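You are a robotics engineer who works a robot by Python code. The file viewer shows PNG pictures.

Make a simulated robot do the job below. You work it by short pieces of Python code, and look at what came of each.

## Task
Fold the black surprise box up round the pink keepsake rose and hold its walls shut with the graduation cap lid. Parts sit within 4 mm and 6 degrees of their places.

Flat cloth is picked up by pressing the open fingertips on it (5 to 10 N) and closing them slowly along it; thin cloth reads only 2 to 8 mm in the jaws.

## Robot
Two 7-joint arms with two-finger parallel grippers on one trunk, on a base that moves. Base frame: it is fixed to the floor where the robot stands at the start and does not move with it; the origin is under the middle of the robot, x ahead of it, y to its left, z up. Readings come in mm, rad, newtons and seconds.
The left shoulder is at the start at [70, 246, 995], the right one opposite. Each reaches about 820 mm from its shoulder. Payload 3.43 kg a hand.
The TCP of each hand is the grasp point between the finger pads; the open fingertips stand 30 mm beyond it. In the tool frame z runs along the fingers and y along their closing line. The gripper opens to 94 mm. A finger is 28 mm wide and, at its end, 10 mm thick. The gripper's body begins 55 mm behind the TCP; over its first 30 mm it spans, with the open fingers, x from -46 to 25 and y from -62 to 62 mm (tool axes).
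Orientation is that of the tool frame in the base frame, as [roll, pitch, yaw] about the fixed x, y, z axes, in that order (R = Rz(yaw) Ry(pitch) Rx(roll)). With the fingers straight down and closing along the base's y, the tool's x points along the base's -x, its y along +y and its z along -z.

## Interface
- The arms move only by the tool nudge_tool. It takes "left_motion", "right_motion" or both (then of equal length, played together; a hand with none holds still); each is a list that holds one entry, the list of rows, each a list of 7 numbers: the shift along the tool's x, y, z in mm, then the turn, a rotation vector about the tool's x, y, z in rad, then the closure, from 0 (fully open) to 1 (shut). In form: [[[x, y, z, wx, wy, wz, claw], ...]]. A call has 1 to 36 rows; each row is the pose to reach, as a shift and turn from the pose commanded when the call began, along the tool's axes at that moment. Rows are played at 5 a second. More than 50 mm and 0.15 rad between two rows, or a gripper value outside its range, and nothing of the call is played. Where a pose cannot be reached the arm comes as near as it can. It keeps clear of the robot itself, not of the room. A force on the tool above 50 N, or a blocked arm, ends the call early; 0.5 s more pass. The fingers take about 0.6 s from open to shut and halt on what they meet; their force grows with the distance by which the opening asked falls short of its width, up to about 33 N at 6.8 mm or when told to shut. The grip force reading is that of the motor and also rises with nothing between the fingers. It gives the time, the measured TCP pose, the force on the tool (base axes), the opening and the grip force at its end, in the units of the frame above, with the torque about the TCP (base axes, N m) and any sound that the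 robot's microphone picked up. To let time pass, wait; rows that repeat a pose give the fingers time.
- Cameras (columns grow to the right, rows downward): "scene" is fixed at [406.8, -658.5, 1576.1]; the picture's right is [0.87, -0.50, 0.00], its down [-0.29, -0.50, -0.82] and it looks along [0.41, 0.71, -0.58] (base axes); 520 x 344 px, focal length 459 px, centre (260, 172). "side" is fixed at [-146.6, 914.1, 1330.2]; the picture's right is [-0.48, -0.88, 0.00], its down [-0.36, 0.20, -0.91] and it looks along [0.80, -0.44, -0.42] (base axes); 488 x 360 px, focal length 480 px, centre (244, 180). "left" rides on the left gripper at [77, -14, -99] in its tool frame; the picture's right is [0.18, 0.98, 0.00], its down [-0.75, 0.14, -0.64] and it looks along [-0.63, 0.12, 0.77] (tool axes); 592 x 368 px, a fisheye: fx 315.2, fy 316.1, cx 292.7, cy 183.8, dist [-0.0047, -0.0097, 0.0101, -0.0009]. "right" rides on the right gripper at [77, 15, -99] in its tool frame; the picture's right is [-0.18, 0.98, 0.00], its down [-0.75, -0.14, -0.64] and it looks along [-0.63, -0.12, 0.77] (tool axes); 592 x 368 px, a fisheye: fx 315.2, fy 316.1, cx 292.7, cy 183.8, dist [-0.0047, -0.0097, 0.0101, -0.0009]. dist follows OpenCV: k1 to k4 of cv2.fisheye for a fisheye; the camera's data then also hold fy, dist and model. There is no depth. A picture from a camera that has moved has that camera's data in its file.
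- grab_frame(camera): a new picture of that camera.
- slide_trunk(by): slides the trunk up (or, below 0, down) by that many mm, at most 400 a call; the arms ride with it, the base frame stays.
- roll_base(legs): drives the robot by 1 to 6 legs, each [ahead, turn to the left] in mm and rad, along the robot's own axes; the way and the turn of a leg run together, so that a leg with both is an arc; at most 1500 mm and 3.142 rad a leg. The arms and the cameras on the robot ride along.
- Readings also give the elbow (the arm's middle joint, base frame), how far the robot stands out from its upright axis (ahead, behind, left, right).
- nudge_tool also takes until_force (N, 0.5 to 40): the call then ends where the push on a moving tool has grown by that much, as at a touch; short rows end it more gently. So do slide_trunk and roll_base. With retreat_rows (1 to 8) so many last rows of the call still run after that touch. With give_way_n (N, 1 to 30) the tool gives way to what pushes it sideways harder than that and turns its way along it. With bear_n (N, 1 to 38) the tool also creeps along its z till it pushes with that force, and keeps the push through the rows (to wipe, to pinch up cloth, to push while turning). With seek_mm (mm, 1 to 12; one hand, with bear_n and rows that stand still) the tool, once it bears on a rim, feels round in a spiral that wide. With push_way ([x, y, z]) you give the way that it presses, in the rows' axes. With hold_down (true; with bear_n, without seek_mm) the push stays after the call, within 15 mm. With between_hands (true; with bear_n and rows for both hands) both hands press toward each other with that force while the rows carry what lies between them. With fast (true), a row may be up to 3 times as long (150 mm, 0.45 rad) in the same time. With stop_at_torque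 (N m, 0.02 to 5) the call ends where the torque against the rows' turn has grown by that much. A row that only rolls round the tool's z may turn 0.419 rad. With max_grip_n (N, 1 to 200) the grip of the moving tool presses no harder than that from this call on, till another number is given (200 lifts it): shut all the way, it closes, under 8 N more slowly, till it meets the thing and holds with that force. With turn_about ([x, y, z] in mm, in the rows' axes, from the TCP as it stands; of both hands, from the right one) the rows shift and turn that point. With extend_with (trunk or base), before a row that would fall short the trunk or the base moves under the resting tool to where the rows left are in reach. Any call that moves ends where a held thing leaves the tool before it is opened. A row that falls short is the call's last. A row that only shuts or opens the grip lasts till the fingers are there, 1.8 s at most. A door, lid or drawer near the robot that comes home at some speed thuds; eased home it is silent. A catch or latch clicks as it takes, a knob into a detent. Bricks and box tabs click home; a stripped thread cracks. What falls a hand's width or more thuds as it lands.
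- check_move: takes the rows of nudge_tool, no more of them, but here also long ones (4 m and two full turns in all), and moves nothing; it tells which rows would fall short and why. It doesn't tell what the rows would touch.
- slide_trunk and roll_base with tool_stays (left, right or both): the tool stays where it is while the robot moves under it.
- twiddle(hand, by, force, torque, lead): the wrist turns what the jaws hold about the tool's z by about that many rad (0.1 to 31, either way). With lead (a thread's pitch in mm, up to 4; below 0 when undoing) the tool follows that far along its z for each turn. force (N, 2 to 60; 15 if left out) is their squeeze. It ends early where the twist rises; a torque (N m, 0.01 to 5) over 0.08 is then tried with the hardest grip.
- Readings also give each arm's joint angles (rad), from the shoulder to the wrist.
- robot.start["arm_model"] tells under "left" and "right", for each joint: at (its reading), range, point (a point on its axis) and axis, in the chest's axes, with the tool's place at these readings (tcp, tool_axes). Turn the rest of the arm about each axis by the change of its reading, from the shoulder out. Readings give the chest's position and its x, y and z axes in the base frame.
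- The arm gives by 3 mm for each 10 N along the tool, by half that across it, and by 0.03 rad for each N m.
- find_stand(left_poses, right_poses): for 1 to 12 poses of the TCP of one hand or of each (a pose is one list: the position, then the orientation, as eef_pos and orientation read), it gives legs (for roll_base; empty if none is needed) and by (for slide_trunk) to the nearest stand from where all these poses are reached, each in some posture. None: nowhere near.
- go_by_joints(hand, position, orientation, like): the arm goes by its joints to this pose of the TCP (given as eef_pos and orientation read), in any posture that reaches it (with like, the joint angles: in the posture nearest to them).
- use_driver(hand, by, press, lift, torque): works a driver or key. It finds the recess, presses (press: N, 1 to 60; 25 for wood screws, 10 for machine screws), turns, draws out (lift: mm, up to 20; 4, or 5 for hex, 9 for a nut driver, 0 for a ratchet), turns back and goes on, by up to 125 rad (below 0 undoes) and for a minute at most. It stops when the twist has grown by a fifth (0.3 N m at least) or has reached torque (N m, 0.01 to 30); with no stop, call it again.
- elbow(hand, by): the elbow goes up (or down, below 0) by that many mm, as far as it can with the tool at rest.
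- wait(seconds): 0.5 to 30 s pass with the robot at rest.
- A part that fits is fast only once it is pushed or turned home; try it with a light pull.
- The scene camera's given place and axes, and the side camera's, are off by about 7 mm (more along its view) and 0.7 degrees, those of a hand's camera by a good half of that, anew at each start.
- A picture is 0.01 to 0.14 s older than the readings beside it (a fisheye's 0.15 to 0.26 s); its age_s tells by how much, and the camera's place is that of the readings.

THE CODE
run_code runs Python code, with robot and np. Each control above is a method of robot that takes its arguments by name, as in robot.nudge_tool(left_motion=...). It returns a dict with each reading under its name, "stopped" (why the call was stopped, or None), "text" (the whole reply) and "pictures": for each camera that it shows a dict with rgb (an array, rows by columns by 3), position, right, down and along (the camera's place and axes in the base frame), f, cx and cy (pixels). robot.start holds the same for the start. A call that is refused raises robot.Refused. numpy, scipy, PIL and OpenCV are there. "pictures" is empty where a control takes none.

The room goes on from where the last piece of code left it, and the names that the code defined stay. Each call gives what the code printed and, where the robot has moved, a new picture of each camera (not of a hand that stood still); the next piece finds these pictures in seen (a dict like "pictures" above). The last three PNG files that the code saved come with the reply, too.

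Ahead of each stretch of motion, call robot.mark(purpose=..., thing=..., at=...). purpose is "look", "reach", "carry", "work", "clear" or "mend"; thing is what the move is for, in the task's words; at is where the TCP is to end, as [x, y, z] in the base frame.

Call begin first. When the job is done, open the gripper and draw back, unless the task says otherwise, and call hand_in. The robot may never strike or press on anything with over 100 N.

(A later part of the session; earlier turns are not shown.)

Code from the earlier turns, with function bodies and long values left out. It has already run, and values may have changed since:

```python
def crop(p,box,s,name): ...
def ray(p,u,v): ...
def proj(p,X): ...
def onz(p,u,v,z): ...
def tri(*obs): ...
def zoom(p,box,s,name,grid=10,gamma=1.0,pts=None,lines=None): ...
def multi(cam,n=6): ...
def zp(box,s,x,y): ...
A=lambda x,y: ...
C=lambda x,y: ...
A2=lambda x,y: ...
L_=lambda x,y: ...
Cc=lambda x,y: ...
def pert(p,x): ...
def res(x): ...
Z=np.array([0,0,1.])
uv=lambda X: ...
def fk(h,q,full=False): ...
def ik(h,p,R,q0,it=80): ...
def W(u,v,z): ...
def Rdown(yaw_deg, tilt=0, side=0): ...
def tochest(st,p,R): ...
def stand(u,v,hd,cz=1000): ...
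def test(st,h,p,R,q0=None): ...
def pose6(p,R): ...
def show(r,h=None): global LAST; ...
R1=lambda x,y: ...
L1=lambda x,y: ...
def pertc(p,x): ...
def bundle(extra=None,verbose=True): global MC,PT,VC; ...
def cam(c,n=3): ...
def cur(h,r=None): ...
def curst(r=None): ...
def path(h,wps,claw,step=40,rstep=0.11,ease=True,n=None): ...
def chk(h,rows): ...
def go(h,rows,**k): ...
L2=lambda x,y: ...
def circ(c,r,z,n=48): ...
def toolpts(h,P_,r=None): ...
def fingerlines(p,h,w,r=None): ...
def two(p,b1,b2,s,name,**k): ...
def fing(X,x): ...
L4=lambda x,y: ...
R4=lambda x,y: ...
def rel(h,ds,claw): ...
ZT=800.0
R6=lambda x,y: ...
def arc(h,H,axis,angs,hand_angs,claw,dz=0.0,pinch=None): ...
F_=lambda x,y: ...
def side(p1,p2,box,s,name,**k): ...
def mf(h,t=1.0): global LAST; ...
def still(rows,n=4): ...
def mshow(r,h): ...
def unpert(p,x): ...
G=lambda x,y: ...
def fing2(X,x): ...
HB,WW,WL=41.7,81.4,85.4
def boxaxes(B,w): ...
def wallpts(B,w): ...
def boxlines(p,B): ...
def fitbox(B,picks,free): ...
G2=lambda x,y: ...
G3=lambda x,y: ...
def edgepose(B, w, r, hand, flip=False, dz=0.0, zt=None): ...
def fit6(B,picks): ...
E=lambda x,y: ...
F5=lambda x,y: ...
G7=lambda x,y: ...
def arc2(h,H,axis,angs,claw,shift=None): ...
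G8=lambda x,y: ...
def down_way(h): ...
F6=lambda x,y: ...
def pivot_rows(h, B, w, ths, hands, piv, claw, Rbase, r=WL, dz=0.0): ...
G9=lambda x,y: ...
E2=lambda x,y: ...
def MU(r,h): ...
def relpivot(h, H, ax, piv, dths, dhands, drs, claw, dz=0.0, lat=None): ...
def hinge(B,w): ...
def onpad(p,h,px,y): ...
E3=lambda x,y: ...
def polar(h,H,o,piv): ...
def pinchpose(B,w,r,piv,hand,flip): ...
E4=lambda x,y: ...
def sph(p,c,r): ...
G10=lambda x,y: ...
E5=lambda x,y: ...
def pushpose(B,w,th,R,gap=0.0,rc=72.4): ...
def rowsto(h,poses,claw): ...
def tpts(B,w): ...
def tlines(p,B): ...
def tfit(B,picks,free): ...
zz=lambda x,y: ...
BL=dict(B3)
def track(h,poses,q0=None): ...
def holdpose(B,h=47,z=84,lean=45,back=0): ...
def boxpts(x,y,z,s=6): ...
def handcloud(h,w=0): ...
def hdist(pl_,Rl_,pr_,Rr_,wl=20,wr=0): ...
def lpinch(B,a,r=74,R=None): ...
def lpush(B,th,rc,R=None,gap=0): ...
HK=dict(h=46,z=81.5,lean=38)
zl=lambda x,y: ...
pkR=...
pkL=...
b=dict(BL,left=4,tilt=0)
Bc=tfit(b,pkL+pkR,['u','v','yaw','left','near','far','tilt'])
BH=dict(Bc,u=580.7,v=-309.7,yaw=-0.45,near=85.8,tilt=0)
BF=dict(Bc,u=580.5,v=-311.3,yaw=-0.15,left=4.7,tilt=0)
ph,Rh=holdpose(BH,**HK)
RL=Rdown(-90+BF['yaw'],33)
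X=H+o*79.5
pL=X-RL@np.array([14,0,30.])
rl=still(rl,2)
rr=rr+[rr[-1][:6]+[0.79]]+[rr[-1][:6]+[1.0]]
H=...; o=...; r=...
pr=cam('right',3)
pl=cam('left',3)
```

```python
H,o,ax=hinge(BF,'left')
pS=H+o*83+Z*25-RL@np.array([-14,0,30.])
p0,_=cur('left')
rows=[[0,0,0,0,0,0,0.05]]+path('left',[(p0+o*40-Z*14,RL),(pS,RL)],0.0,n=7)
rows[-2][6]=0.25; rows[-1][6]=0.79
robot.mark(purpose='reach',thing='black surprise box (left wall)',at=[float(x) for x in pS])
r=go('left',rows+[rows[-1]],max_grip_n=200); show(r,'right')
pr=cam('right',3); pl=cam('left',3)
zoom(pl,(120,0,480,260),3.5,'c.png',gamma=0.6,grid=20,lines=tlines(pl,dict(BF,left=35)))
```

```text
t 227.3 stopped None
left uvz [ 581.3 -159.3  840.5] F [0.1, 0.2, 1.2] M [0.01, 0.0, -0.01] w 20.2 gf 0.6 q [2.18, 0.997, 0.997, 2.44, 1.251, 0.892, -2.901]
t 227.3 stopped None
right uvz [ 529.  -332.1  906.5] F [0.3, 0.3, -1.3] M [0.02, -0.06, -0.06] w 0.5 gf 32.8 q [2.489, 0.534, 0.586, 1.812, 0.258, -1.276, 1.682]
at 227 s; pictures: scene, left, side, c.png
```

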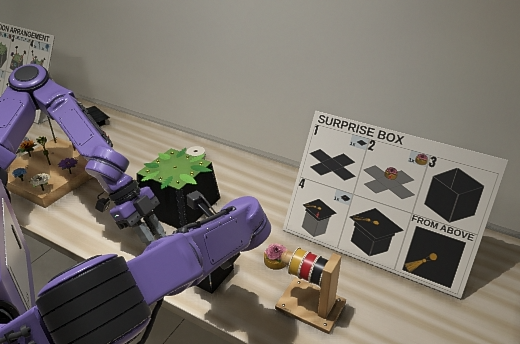

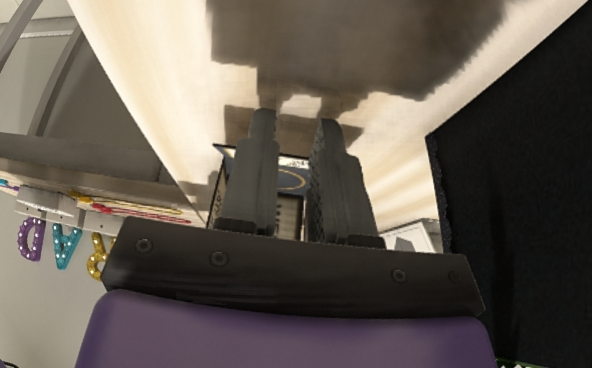

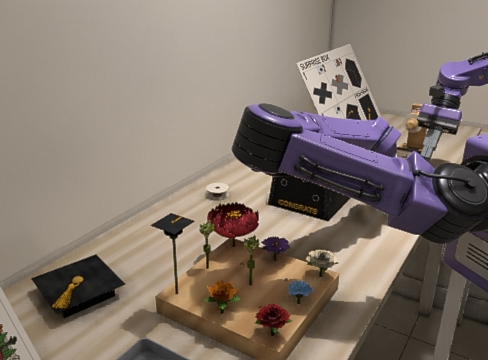

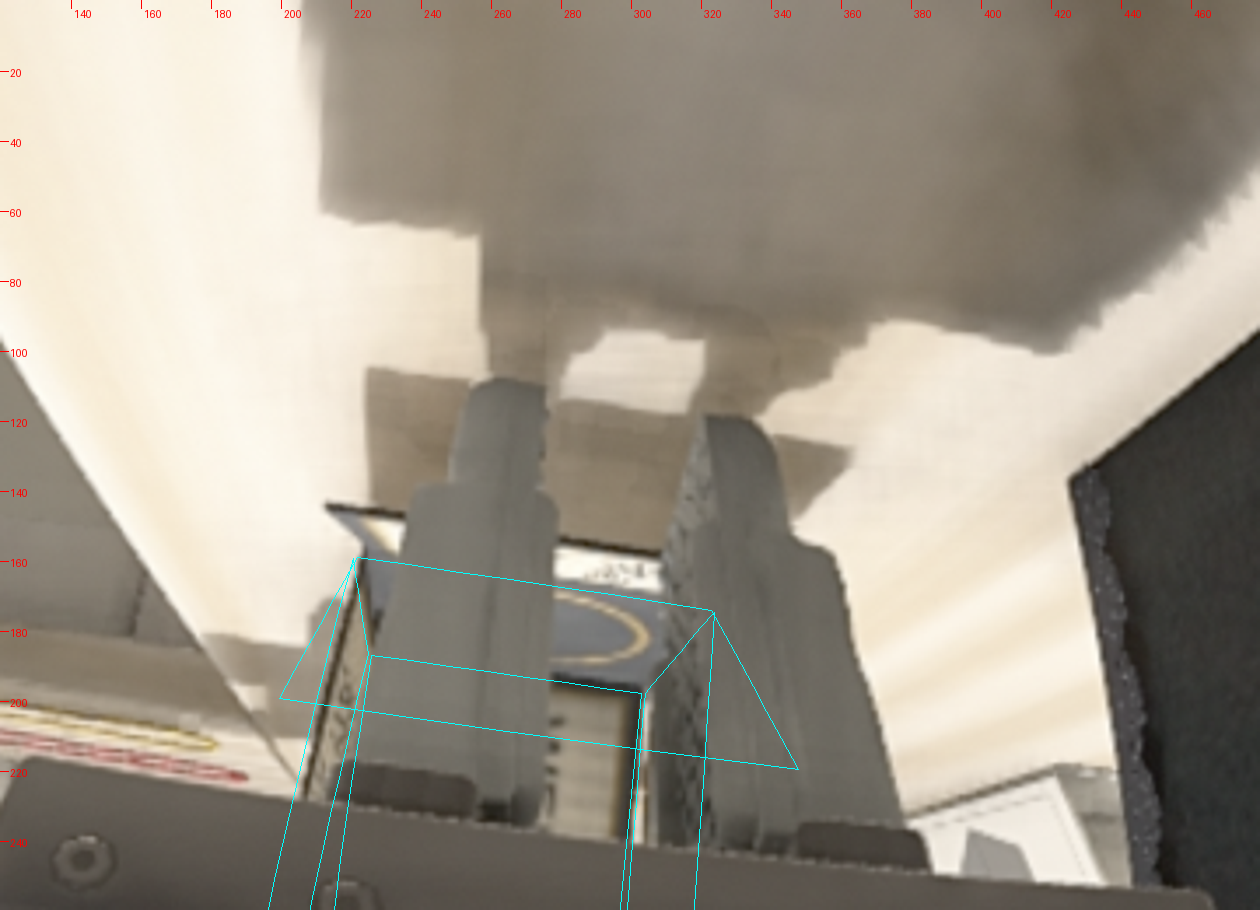

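```python
b=tfit(dict(BF,left=18),[(pl,'left',2,zl(326,505))],['left'])
p,R=cur('left'); H,o,ax=hinge(BF,'left')
for nm,x in (('upper corner',-14),('lower corner',14)):
    X=p+R@np.array([x,0,30.])-H; print(nm,round(X@o,1),round(X[2],1))
a=np.radians(b['left']); print('free edge',85.4*np.cos(a),85.4*np.sin(a))
zoom(pr,(180,0,540,260),3.5,'b.png',gamma=0.6,grid=20,lines=tlines(pr,dict(BH,left=b['left'])))
ps=cam('scene',4); pd=cam('side',4)
zoom(ps,(120,190,230,290),7,'a.png',gamma=0.6,lines=tlines(ps,b))
```

```text
{'u': 580.5, 'v': -311.3, 'yaw': -0.15, 'near': 85.71, 'far': 89.1, 'left': 15.16, 'right': 90.31, 'tilt': 0} res [-6.4 -0.2]
upper corner 82.1 22.5
lower corner 105.6 7.1
free edge 82.4280203793564 22.333415689061276
at 227 s; pictures: b.png, a.png
```

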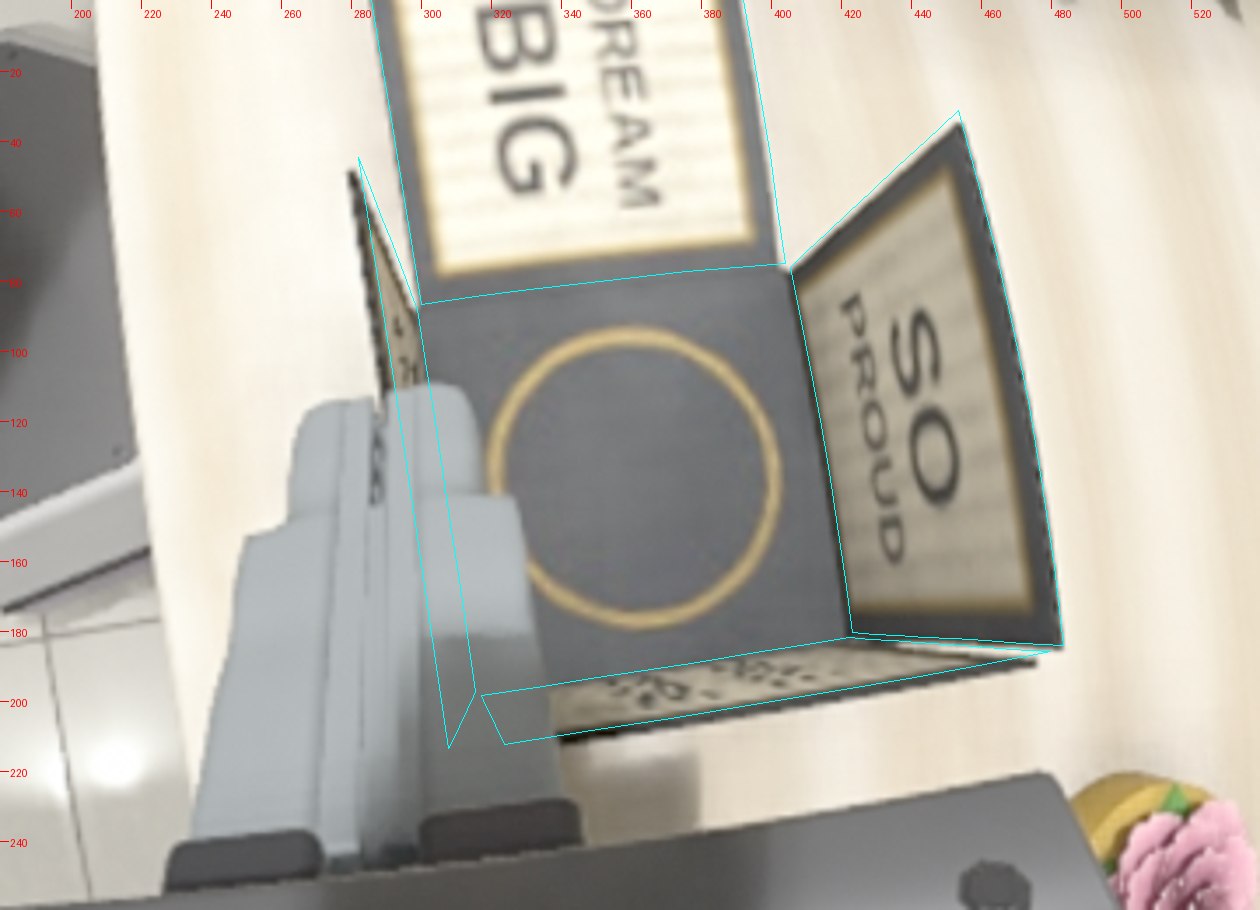

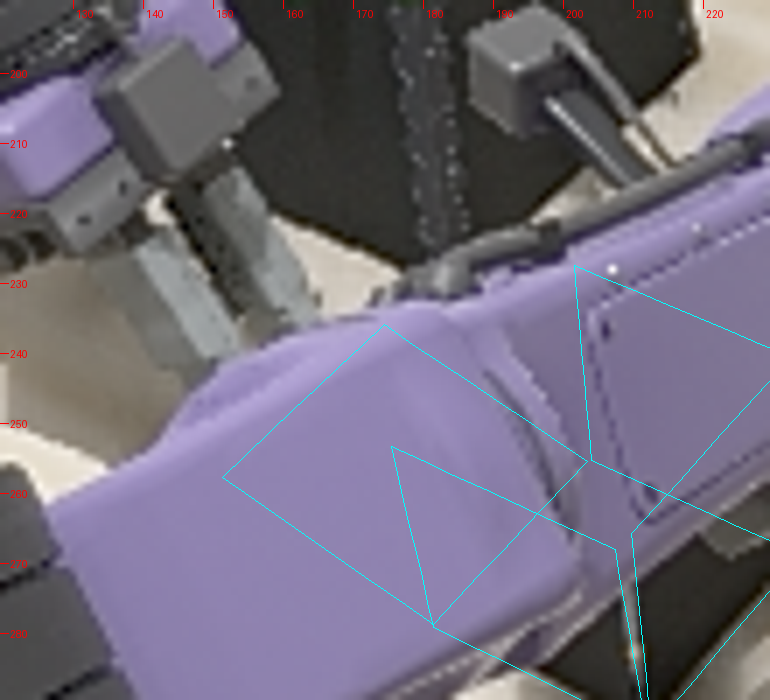

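```python
pl=cam('left',6)
L=[]
for a in (10,15,20):
    c=wallpts(dict(BF,left=a),'left'); L.append(proj(pl,np.linspace(c[1],c[2],8))); L.append(proj(pl,np.linspace(c[2],c[3],8)))
p,R=cur('left')
for s in (-1,1):
    L.append(proj(pl,np.array([p+R@np.array([x,s*y,30.]) for x,y in [(-14,10),(14,10),(14,20),(-14,20),(-14,10)]])))
zoom(pl,(190,90,380,220),7,'c.png',gamma=0.55,grid=10,lines=L); zoom(pl,(190,90,380,220),7,'b.png',gamma=0.55,grid=10)
print(pl.get('age_s'))
```

```text
0.225
at 227 s; pictures: c.png, b.png
```

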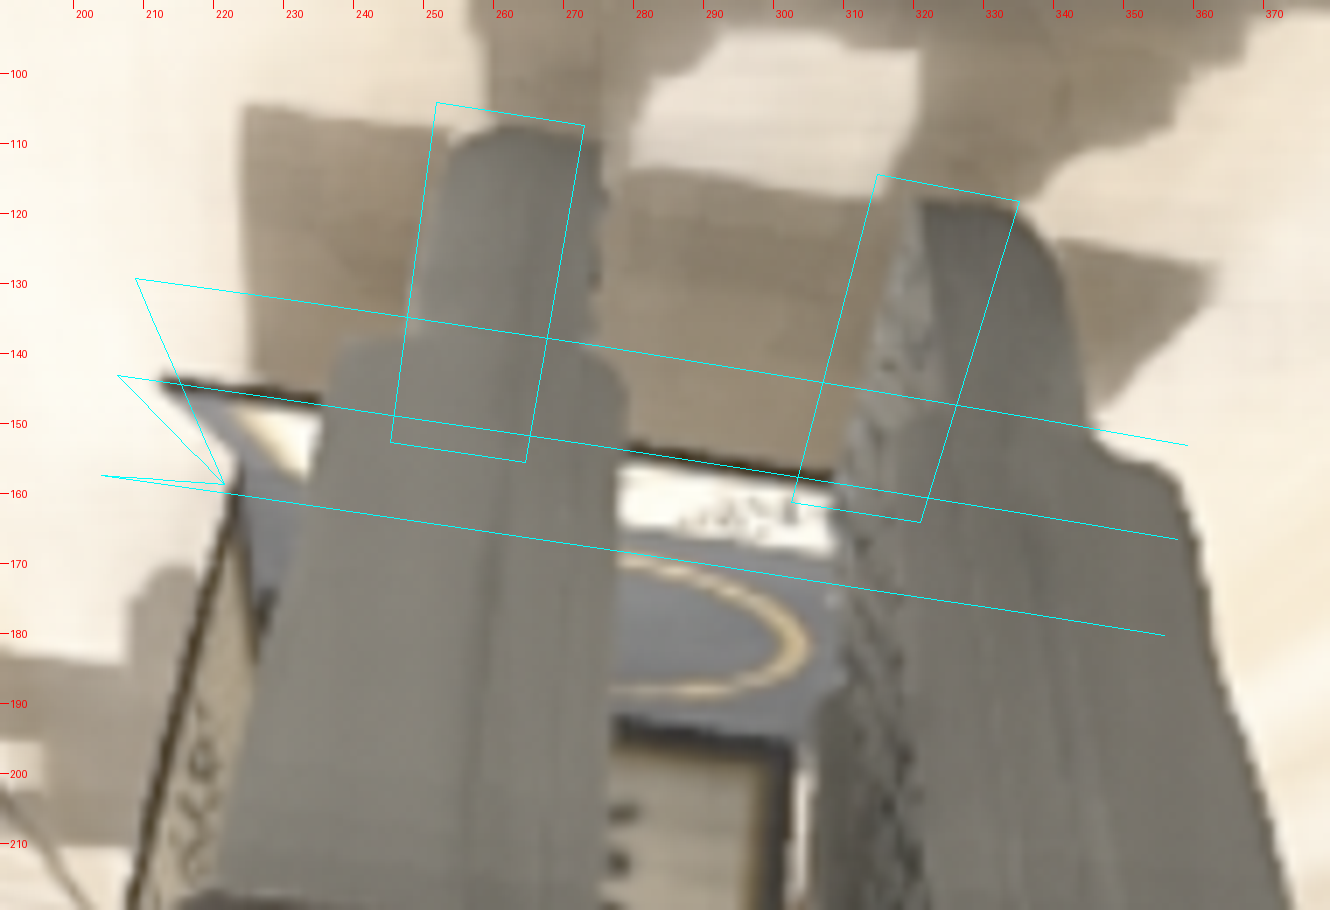

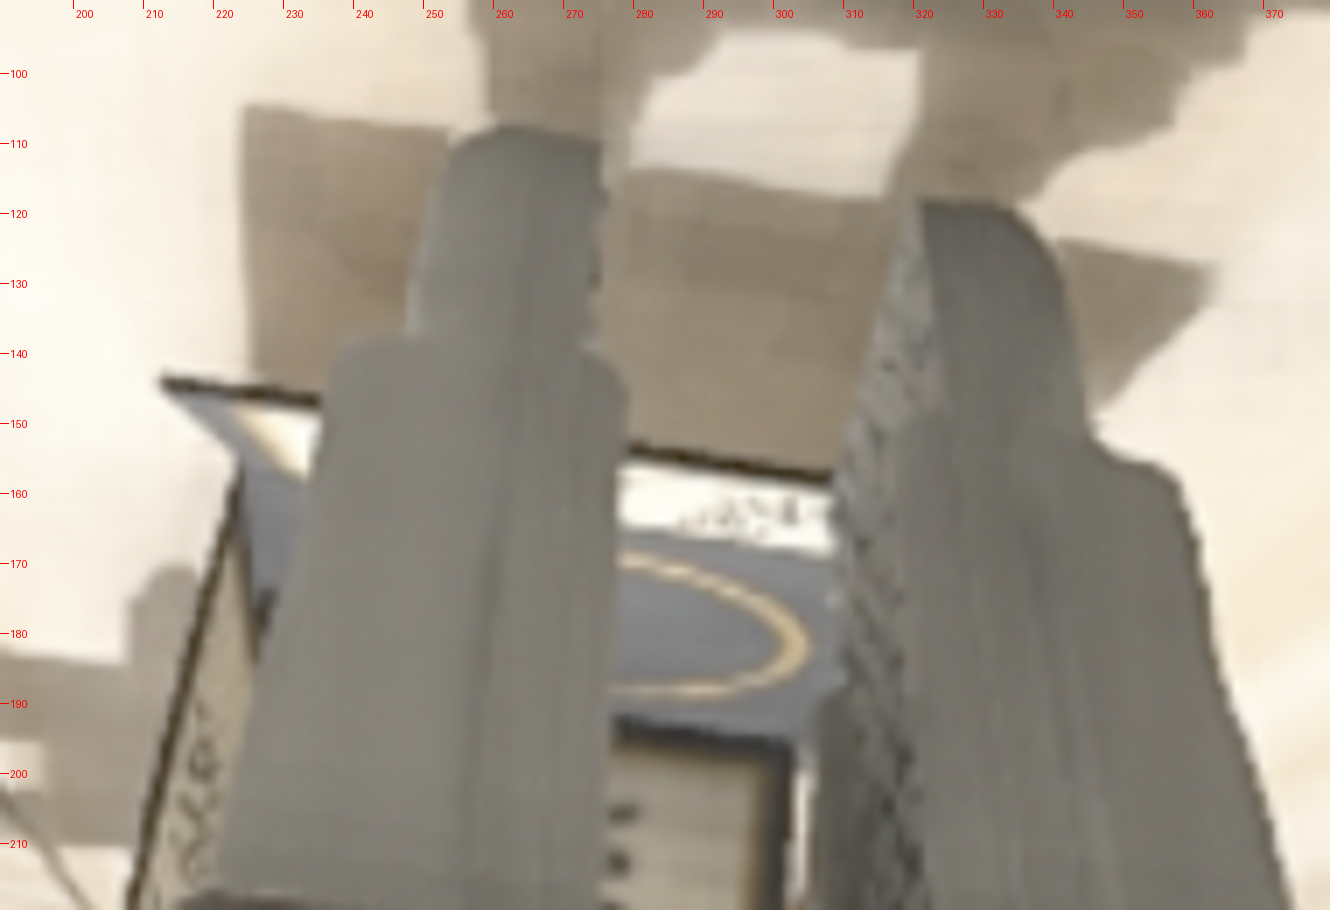

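```python
robot.mark(purpose='mend',thing='black surprise box (left wall)',at=[float(x) for x in cur('left')[0]+o*7-Z*3.5])
r=go('left',still(rel('left',[o*4.5,o*7-Z*3.5],0.79),2))
pl=cam('left',3)
zoom(pl,(120,0,480,260),3.5,'c.png',gamma=0.6,grid=20,lines=tlines(pl,dict(BF,left=30)))
```

```text
t 228.3 stopped None
left uvz [ 580.  -152.8  837.3] F [0.0, -0.1, 0.2] M [-0.02, 0.0, 0.0] w 20.2 gf 0.0 q [2.164, 1.031, 1.0, 2.457, 1.229, 0.909, -2.916]
at 228 s; pictures: scene, left, side, c.png
```

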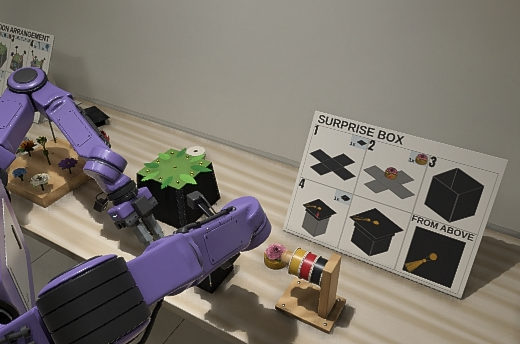

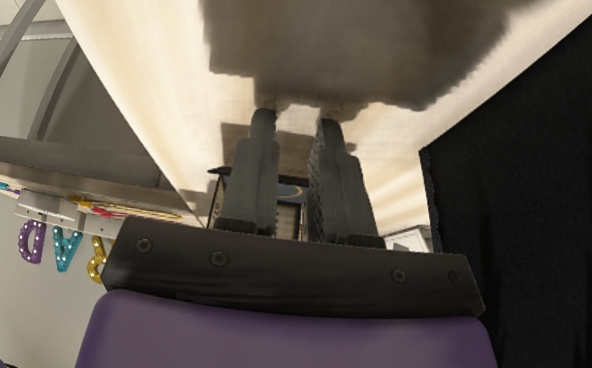

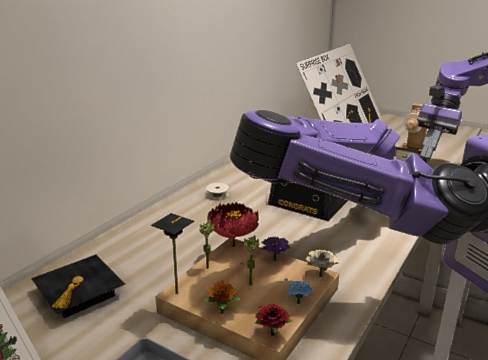

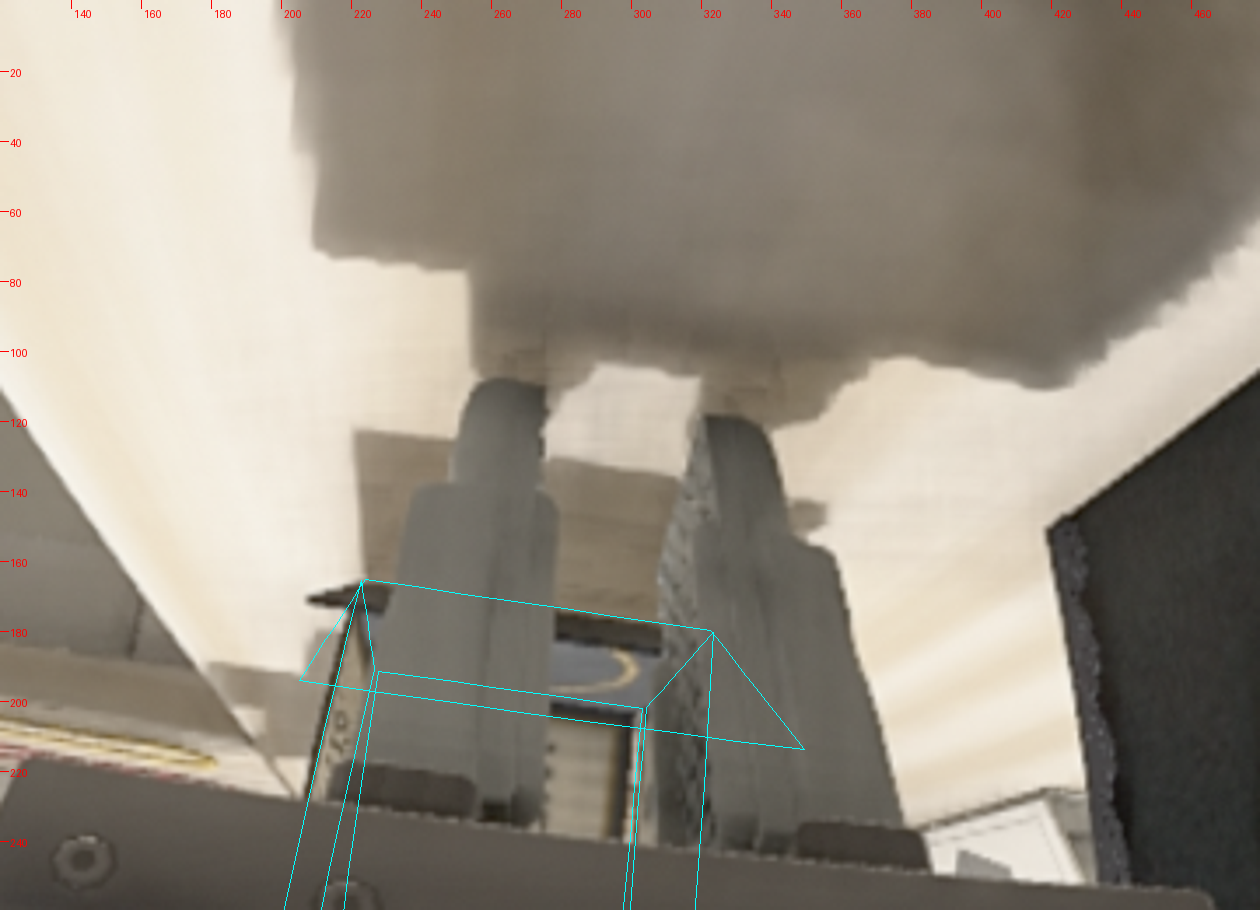

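```python
b=tfit(dict(BF,left=21),[(pl,'left',2,zl(306,600))],['left'])
def lpush2(B,th,rc,tilt):
    R=Rdown(-90+B['yaw'],tilt); H,o,ax=hinge(B,'left'); a=np.radians(th); d=o*np.cos(a)+Z*np.sin(a); n=o*np.sin(a)-Z*np.cos(a)
    if th<90-tilt: X=H+WL*d+R[:,2]*(WL-rc)+R[:,0]*0.6
    else: X=H+rc*d+n*0.6
    return X-R@np.array([-14,0,30.]),R
sched=[(21,72,33),(27,71.5,33),(35,71,33),(45,70,33),(56,69.4,33),(68,68,33),(80,66.5,33),(91,65,33),(102,64,32),(112,63,31),(120,62,30)]
P=[lpush2(BF,*s) for s in sched]
sched2=[(127,61,29),(134,60,28),(140,60,27),(145,60,27),(149,60,27),(151,60,27)]
P2=[lpush2(BF,*s) for s in sched2]
track('left',P+P2)
print([hdist(p,R,*cur('right'))[0] for p,R in P2])
rows=rowsto('left',[((cur('left')[0]+P[0][0])/2,RL)]+P,0.79)
c=chk('left',rowsto('left',P+P2,0.79))
```

```text
{'u': 580.5, 'v': -311.3, 'yaw': -0.15, 'near': 85.71, 'far': 89.1, 'left': 21.54, 'right': 90.31, 'tilt': 0} res [0.8 0.1]
[ 581. -169.  837.] [ 2.14  0.95  1.03  2.41  1.23  0.89 -2.88] 0.0
[ 581. -172.  845.] [ 2.15  0.94  1.04  2.4   1.26  0.9  -2.89] 0.0
[ 581. -179.  855.] [ 2.16  0.92  1.07  2.38  1.3   0.92 -2.9 ] 0.0
[ 581. -189.  865.] [ 2.17  0.88  1.1   2.35  1.34  0.93 -2.91] 0.0
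[ 581. -202.  875.] [ 2.17  0.84  1.13  2.3   1.37  0.94 -2.91] 0.0
[ 581. -216.  881.] [ 2.16  0.79  1.15  2.26  1.39  0.94 -2.91] 0.0
[ 581. -229.  884.] [ 2.15  0.74  1.17  2.21  1.4   0.94 -2.91] 0.0
[ 581. -242.  883.] [ 2.14  0.7   1.17  2.17  1.41  0.93 -2.9 ] 0.0
[ 581. -254.  881.] [ 2.12  0.64  1.18  2.12  1.42  0.94 -2.91] 0.0
[ 581. -265.  878.] [ 2.11  0.59  1.19  2.08  1.43  0.95 -2.91] 0.0
[ 581. -273.  874.] [ 2.1   0.56  1.19  2.04  1.44  0.96 -2.92] 0.0
[ 581. -279.  869.] [ 2.09  0.53  1.18  2.01  1.45  0.97 -2.93] 0.0
[ 581. -284.  864.] [ 2.08  0.5   1.18  1.98  1.46  0.98 -2.94] 0.0
[ 581. -289.  860.] [ 2.07  0.47  1.18  1.95  1.47  0.99 -2.95] 0.0
[ 580. -292.  856.] [ 2.06  0.46  1.18  1.94  1.46  0.98 -2.95] 0.0
[ 580. -295.  852.] [ 2.05  0.45  1.17  1.94  1.46  0.98 -2.94] 0.0
[ 580. -296.  851.] [ 2.05  0.45  1.17  1.93  1.45  0.97 -2.94] 0.0
[np.float64(19.0), np.float64(16.4), np.float64(13.9), np.float64(13.1), np.float64(12.5), np.float64(12.5)]
17 rows; every row is in reach
at 228 s; pictures: scene, side
```

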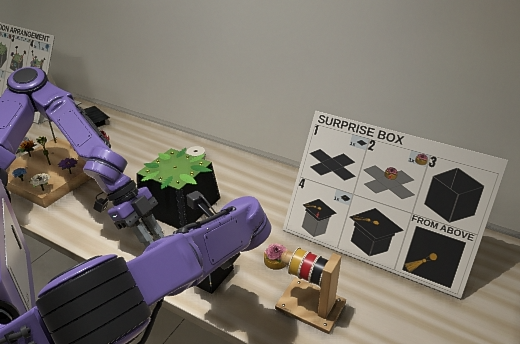

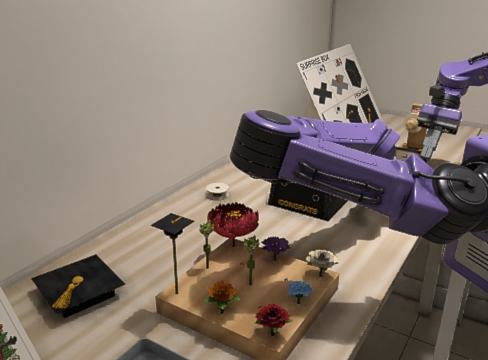

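```python
robot.mark(purpose='work',thing='black surprise box (left wall)',at=[float(x) for x in P[-1][0]])
r=go('left',still(rows,2)); show(r,'right')
pr=cam('right',3); pl=cam('left',3)
zoom(pr,(180,0,540,260),3.5,'b.png',gamma=0.6,grid=20,lines=tlines(pr,dict(BH,left=120))); zoom(pl,(120,0,480,260),3.5,'c.png',gamma=0.6,grid=20,lines=tlines(pl,dict(BF,left=120)))
```

```text
t 231.2 stopped None
left uvz [ 583.4 -270.8  874. ] F [-0.8, 0.9, -0.6] M [0.02, 0.02, -0.01] w 20.2 gf 0.1 q [2.108, 0.569, 1.176, 2.053, 1.438, 0.953, -2.909]
t 231.2 stopped None
right uvz [ 528.8 -332.1  906.5] F [0.1, -0.5, 0.7] M [0.02, 0.02, 0.0] w 0.5 gf 33.3 q [2.489, 0.532, 0.588, 1.81, 0.26, -1.279, 1.684]
at 231 s; pictures: scene, left, side, b.png, c.png
```

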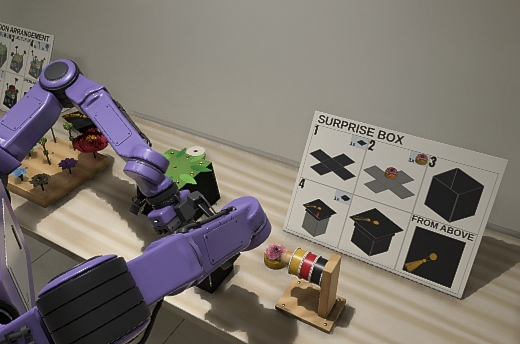

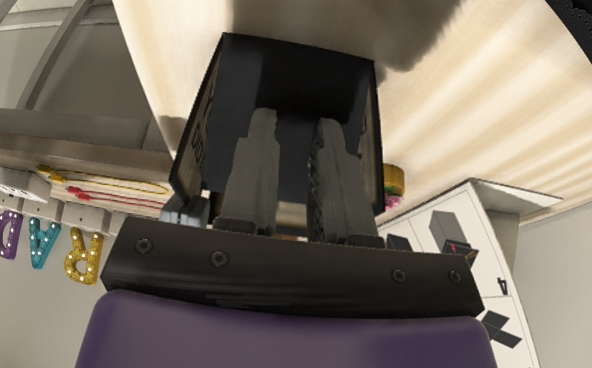

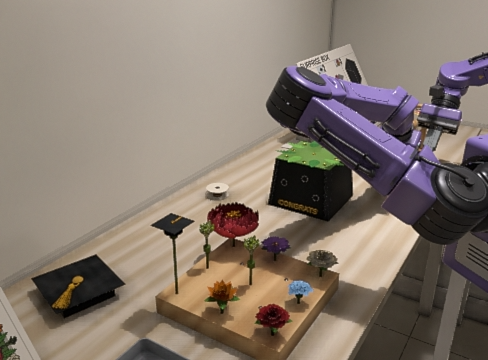

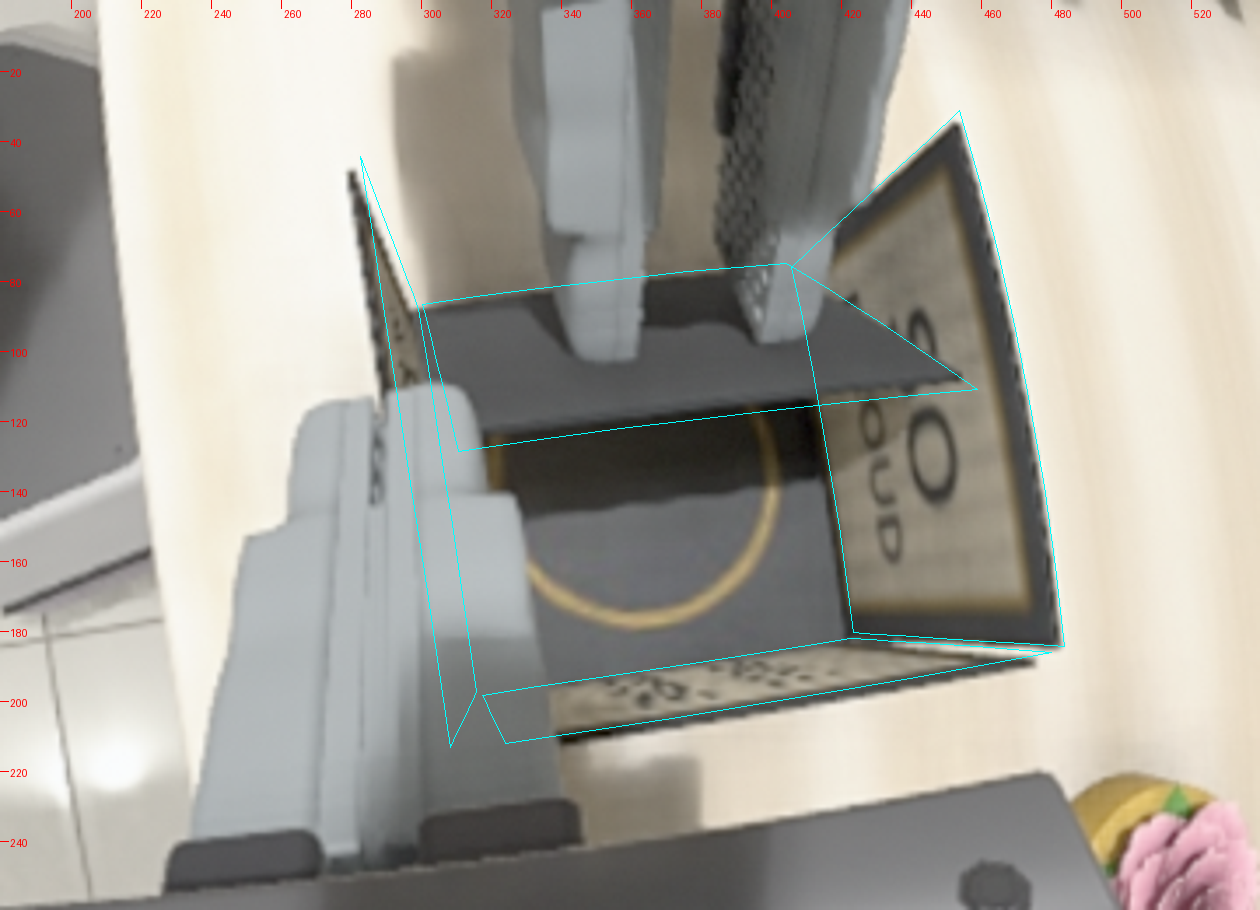

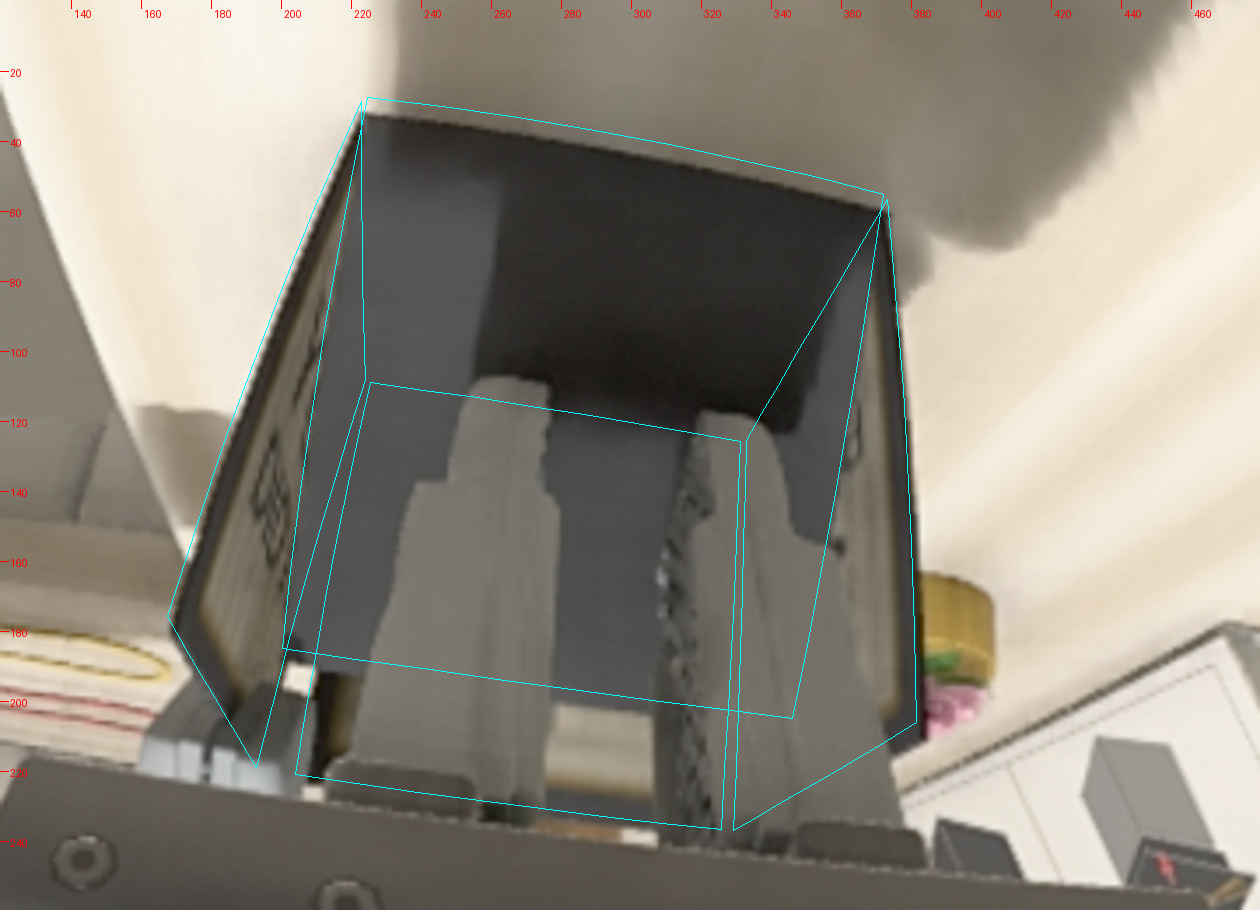

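```python
robot.mark(purpose='work',thing='black surprise box (left wall)',at=[float(x) for x in P2[-2][0]])
r=go('left',still(rowsto('left',P2[:-1],0.79),2),until_force=5); show(r,'right')
pr=cam('right',3); pl=cam('left',3)
zoom(pr,(250,20,510,230),5,'b.png',gamma=0.6,grid=20,lines=tlines(pr,dict(BH,left=149))); zoom(pl,(120,0,480,260),3.5,'c.png',gamma=0.6,grid=20,lines=tlines(pl,dict(BF,left=149)))
```

```text
t 233.1 stopped None
left uvz [ 579.4 -296.6  851.4] F [-0.6, -0.8, 0.0] M [-0.03, -0.01, -0.03] w 20.2 gf 0.4 q [2.058, 0.442, 1.169, 1.93, 1.463, 0.976, -2.941]
t 233.1 stopped None
right uvz [ 528.8 -332.1  906.5] F [-0.5, -0.1, 0.5] M [-0.01, 0.02, -0.03] w 0.5 gf 32.9 q [2.489, 0.532, 0.588, 1.81, 0.26, -1.279, 1.684]
at 233 s; pictures: scene, left, side, b.png, c.png
```

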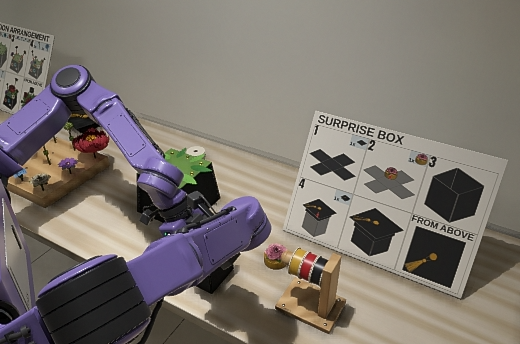

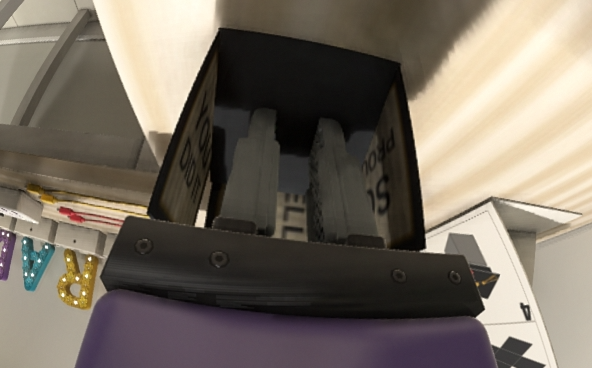

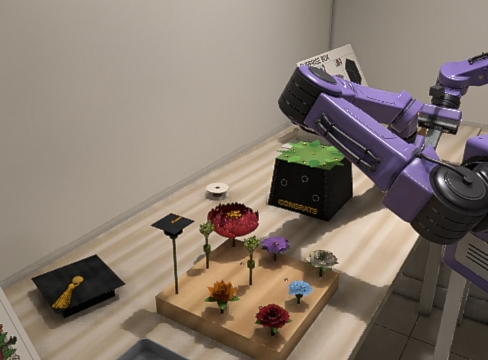

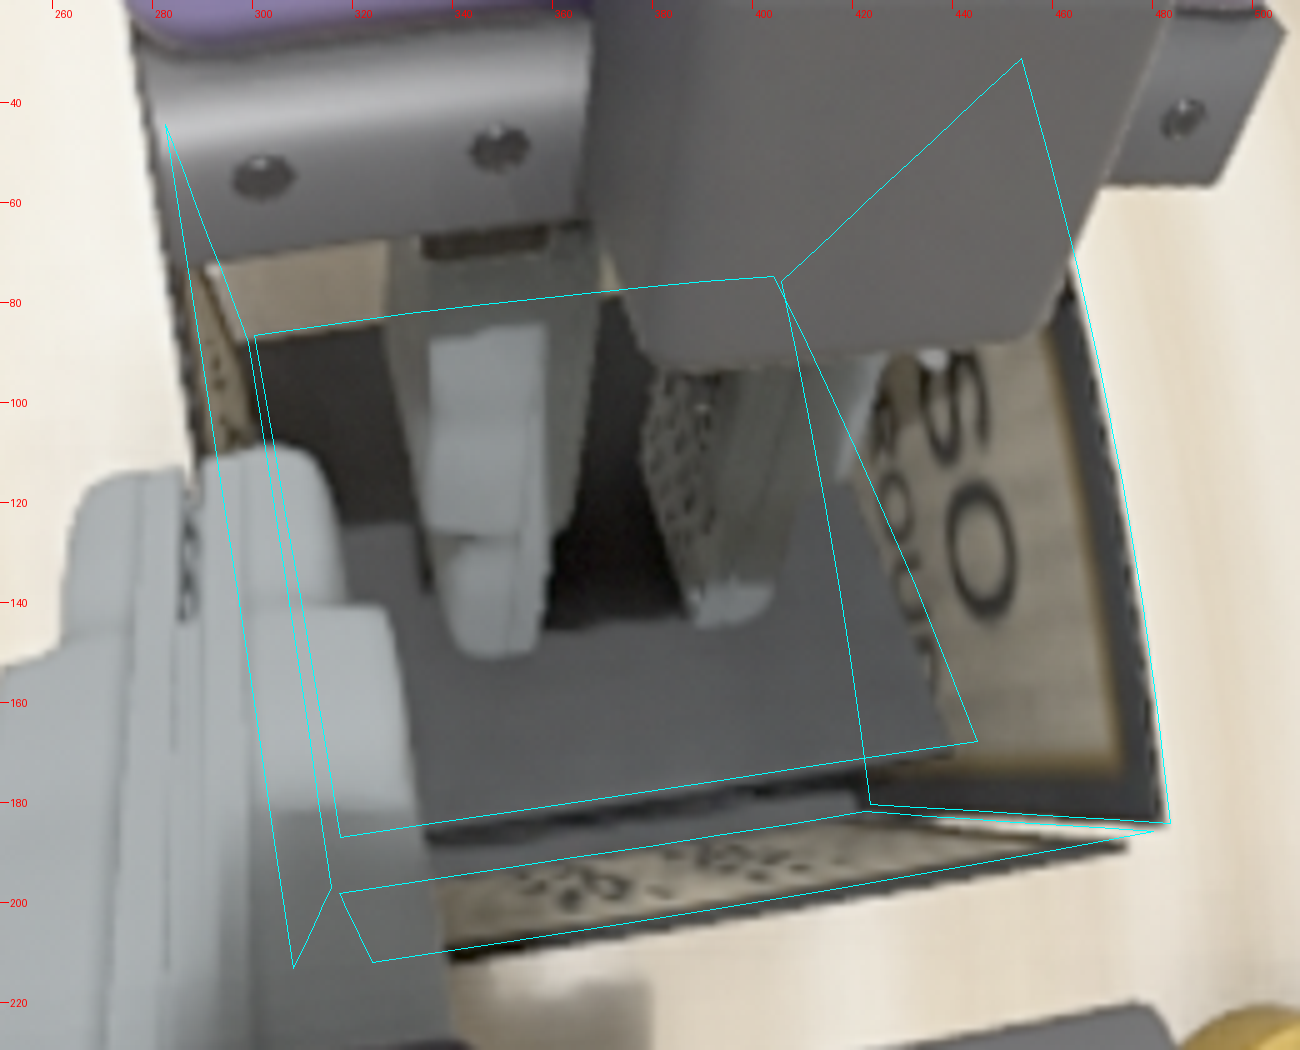

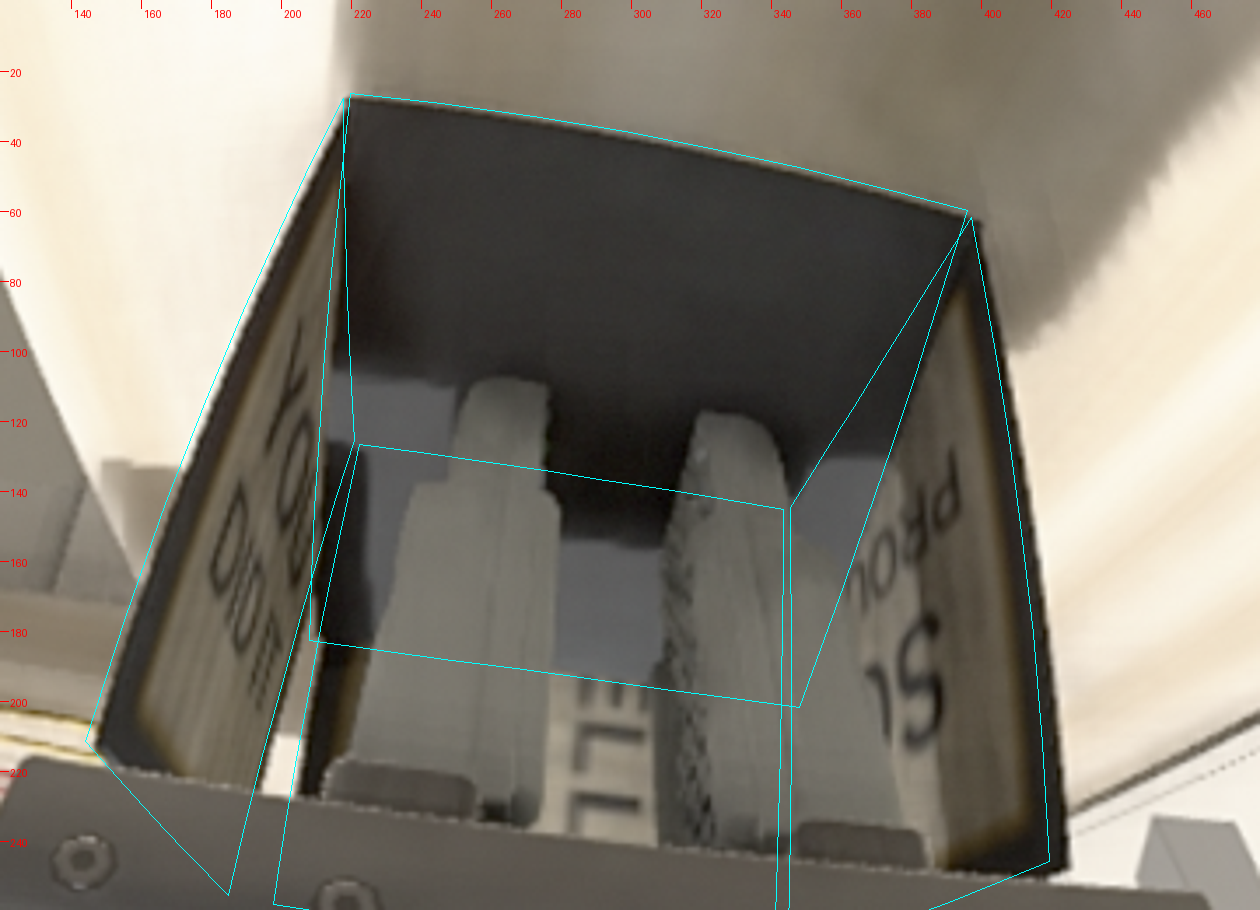

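```python
dn=-(o*np.sin(np.radians(150))-Z*np.cos(np.radians(150)))
robot.mark(purpose='work',thing='black surprise box (left wall)',at=[float(x) for x in cur('left')[0]+dn*1.0])
r=go('left',rel('left',[dn*1.0],0.79))
mf('left',9)
back=[(146,60,27),(138,60,27),(128,60,28),(117,61,29),(106,62,30),(96,63,31),(88,64,32)]
P=[lpush2(BF,*s) for s in back]; pe_,Re_=P[-1]
P+=[(pe_+o*8+Z*5,Re_),(pe_+o*18+Z*18,Re_),(pe_+o*24+Z*34,Re_)]
robot.mark(purpose='clear',thing='black surprise box (left wall)',at=[float(x) for x in P[-1][0]])
r=go('left',still(rowsto('left',P,0.79),2)); show(r,'right')
pr=cam('right',3); pl=cam('left',3)
zoom(pr,(250,0,510,230),5,'b.png',gamma=0.6,grid=20,lines=tlines(pr,dict(BH,left=90))); zoom(pl,(120,0,480,260),3.5,'c.png',gamma=0.6,grid=20,lines=tlines(pl,dict(BF,left=90)))
```

```text
t 233.7 stopped None
left uvz [ 579.3 -295.8  850.4] F [0.2, -0.2, -0.4] M [0.01, -0.02, 0.02] w 20.2 gf 0.1 q [2.056, 0.44, 1.169, 1.93, 1.461, 0.974, -2.939]
meanF uvz [ 0.02 -0.    0.27] M [0.03, -0.01, 0.03] pos [ 579.3 -295.8  850.1] w 20.2
t 245.2 stopped None
left uvz [ 578.5 -216.7  915.7] F [0.8, -0.6, 0.3] M [-0.02, 0.0, -0.01] w 20.2 gf 0.1 q [2.224, 0.785, 1.204, 2.227, 1.503, 1.026, -2.99]
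t 245.2 stopped None
right uvz [ 528.9 -332.1  906.5] F [-0.2, 0.1, 0.1] M [0.04, 0.05, -0.01] w 0.5 gf 32.9 q [2.489, 0.532, 0.588, 1.81, 0.26, -1.279, 1.684]
at 245 s; pictures: scene, left, side, b.png, c.png
```

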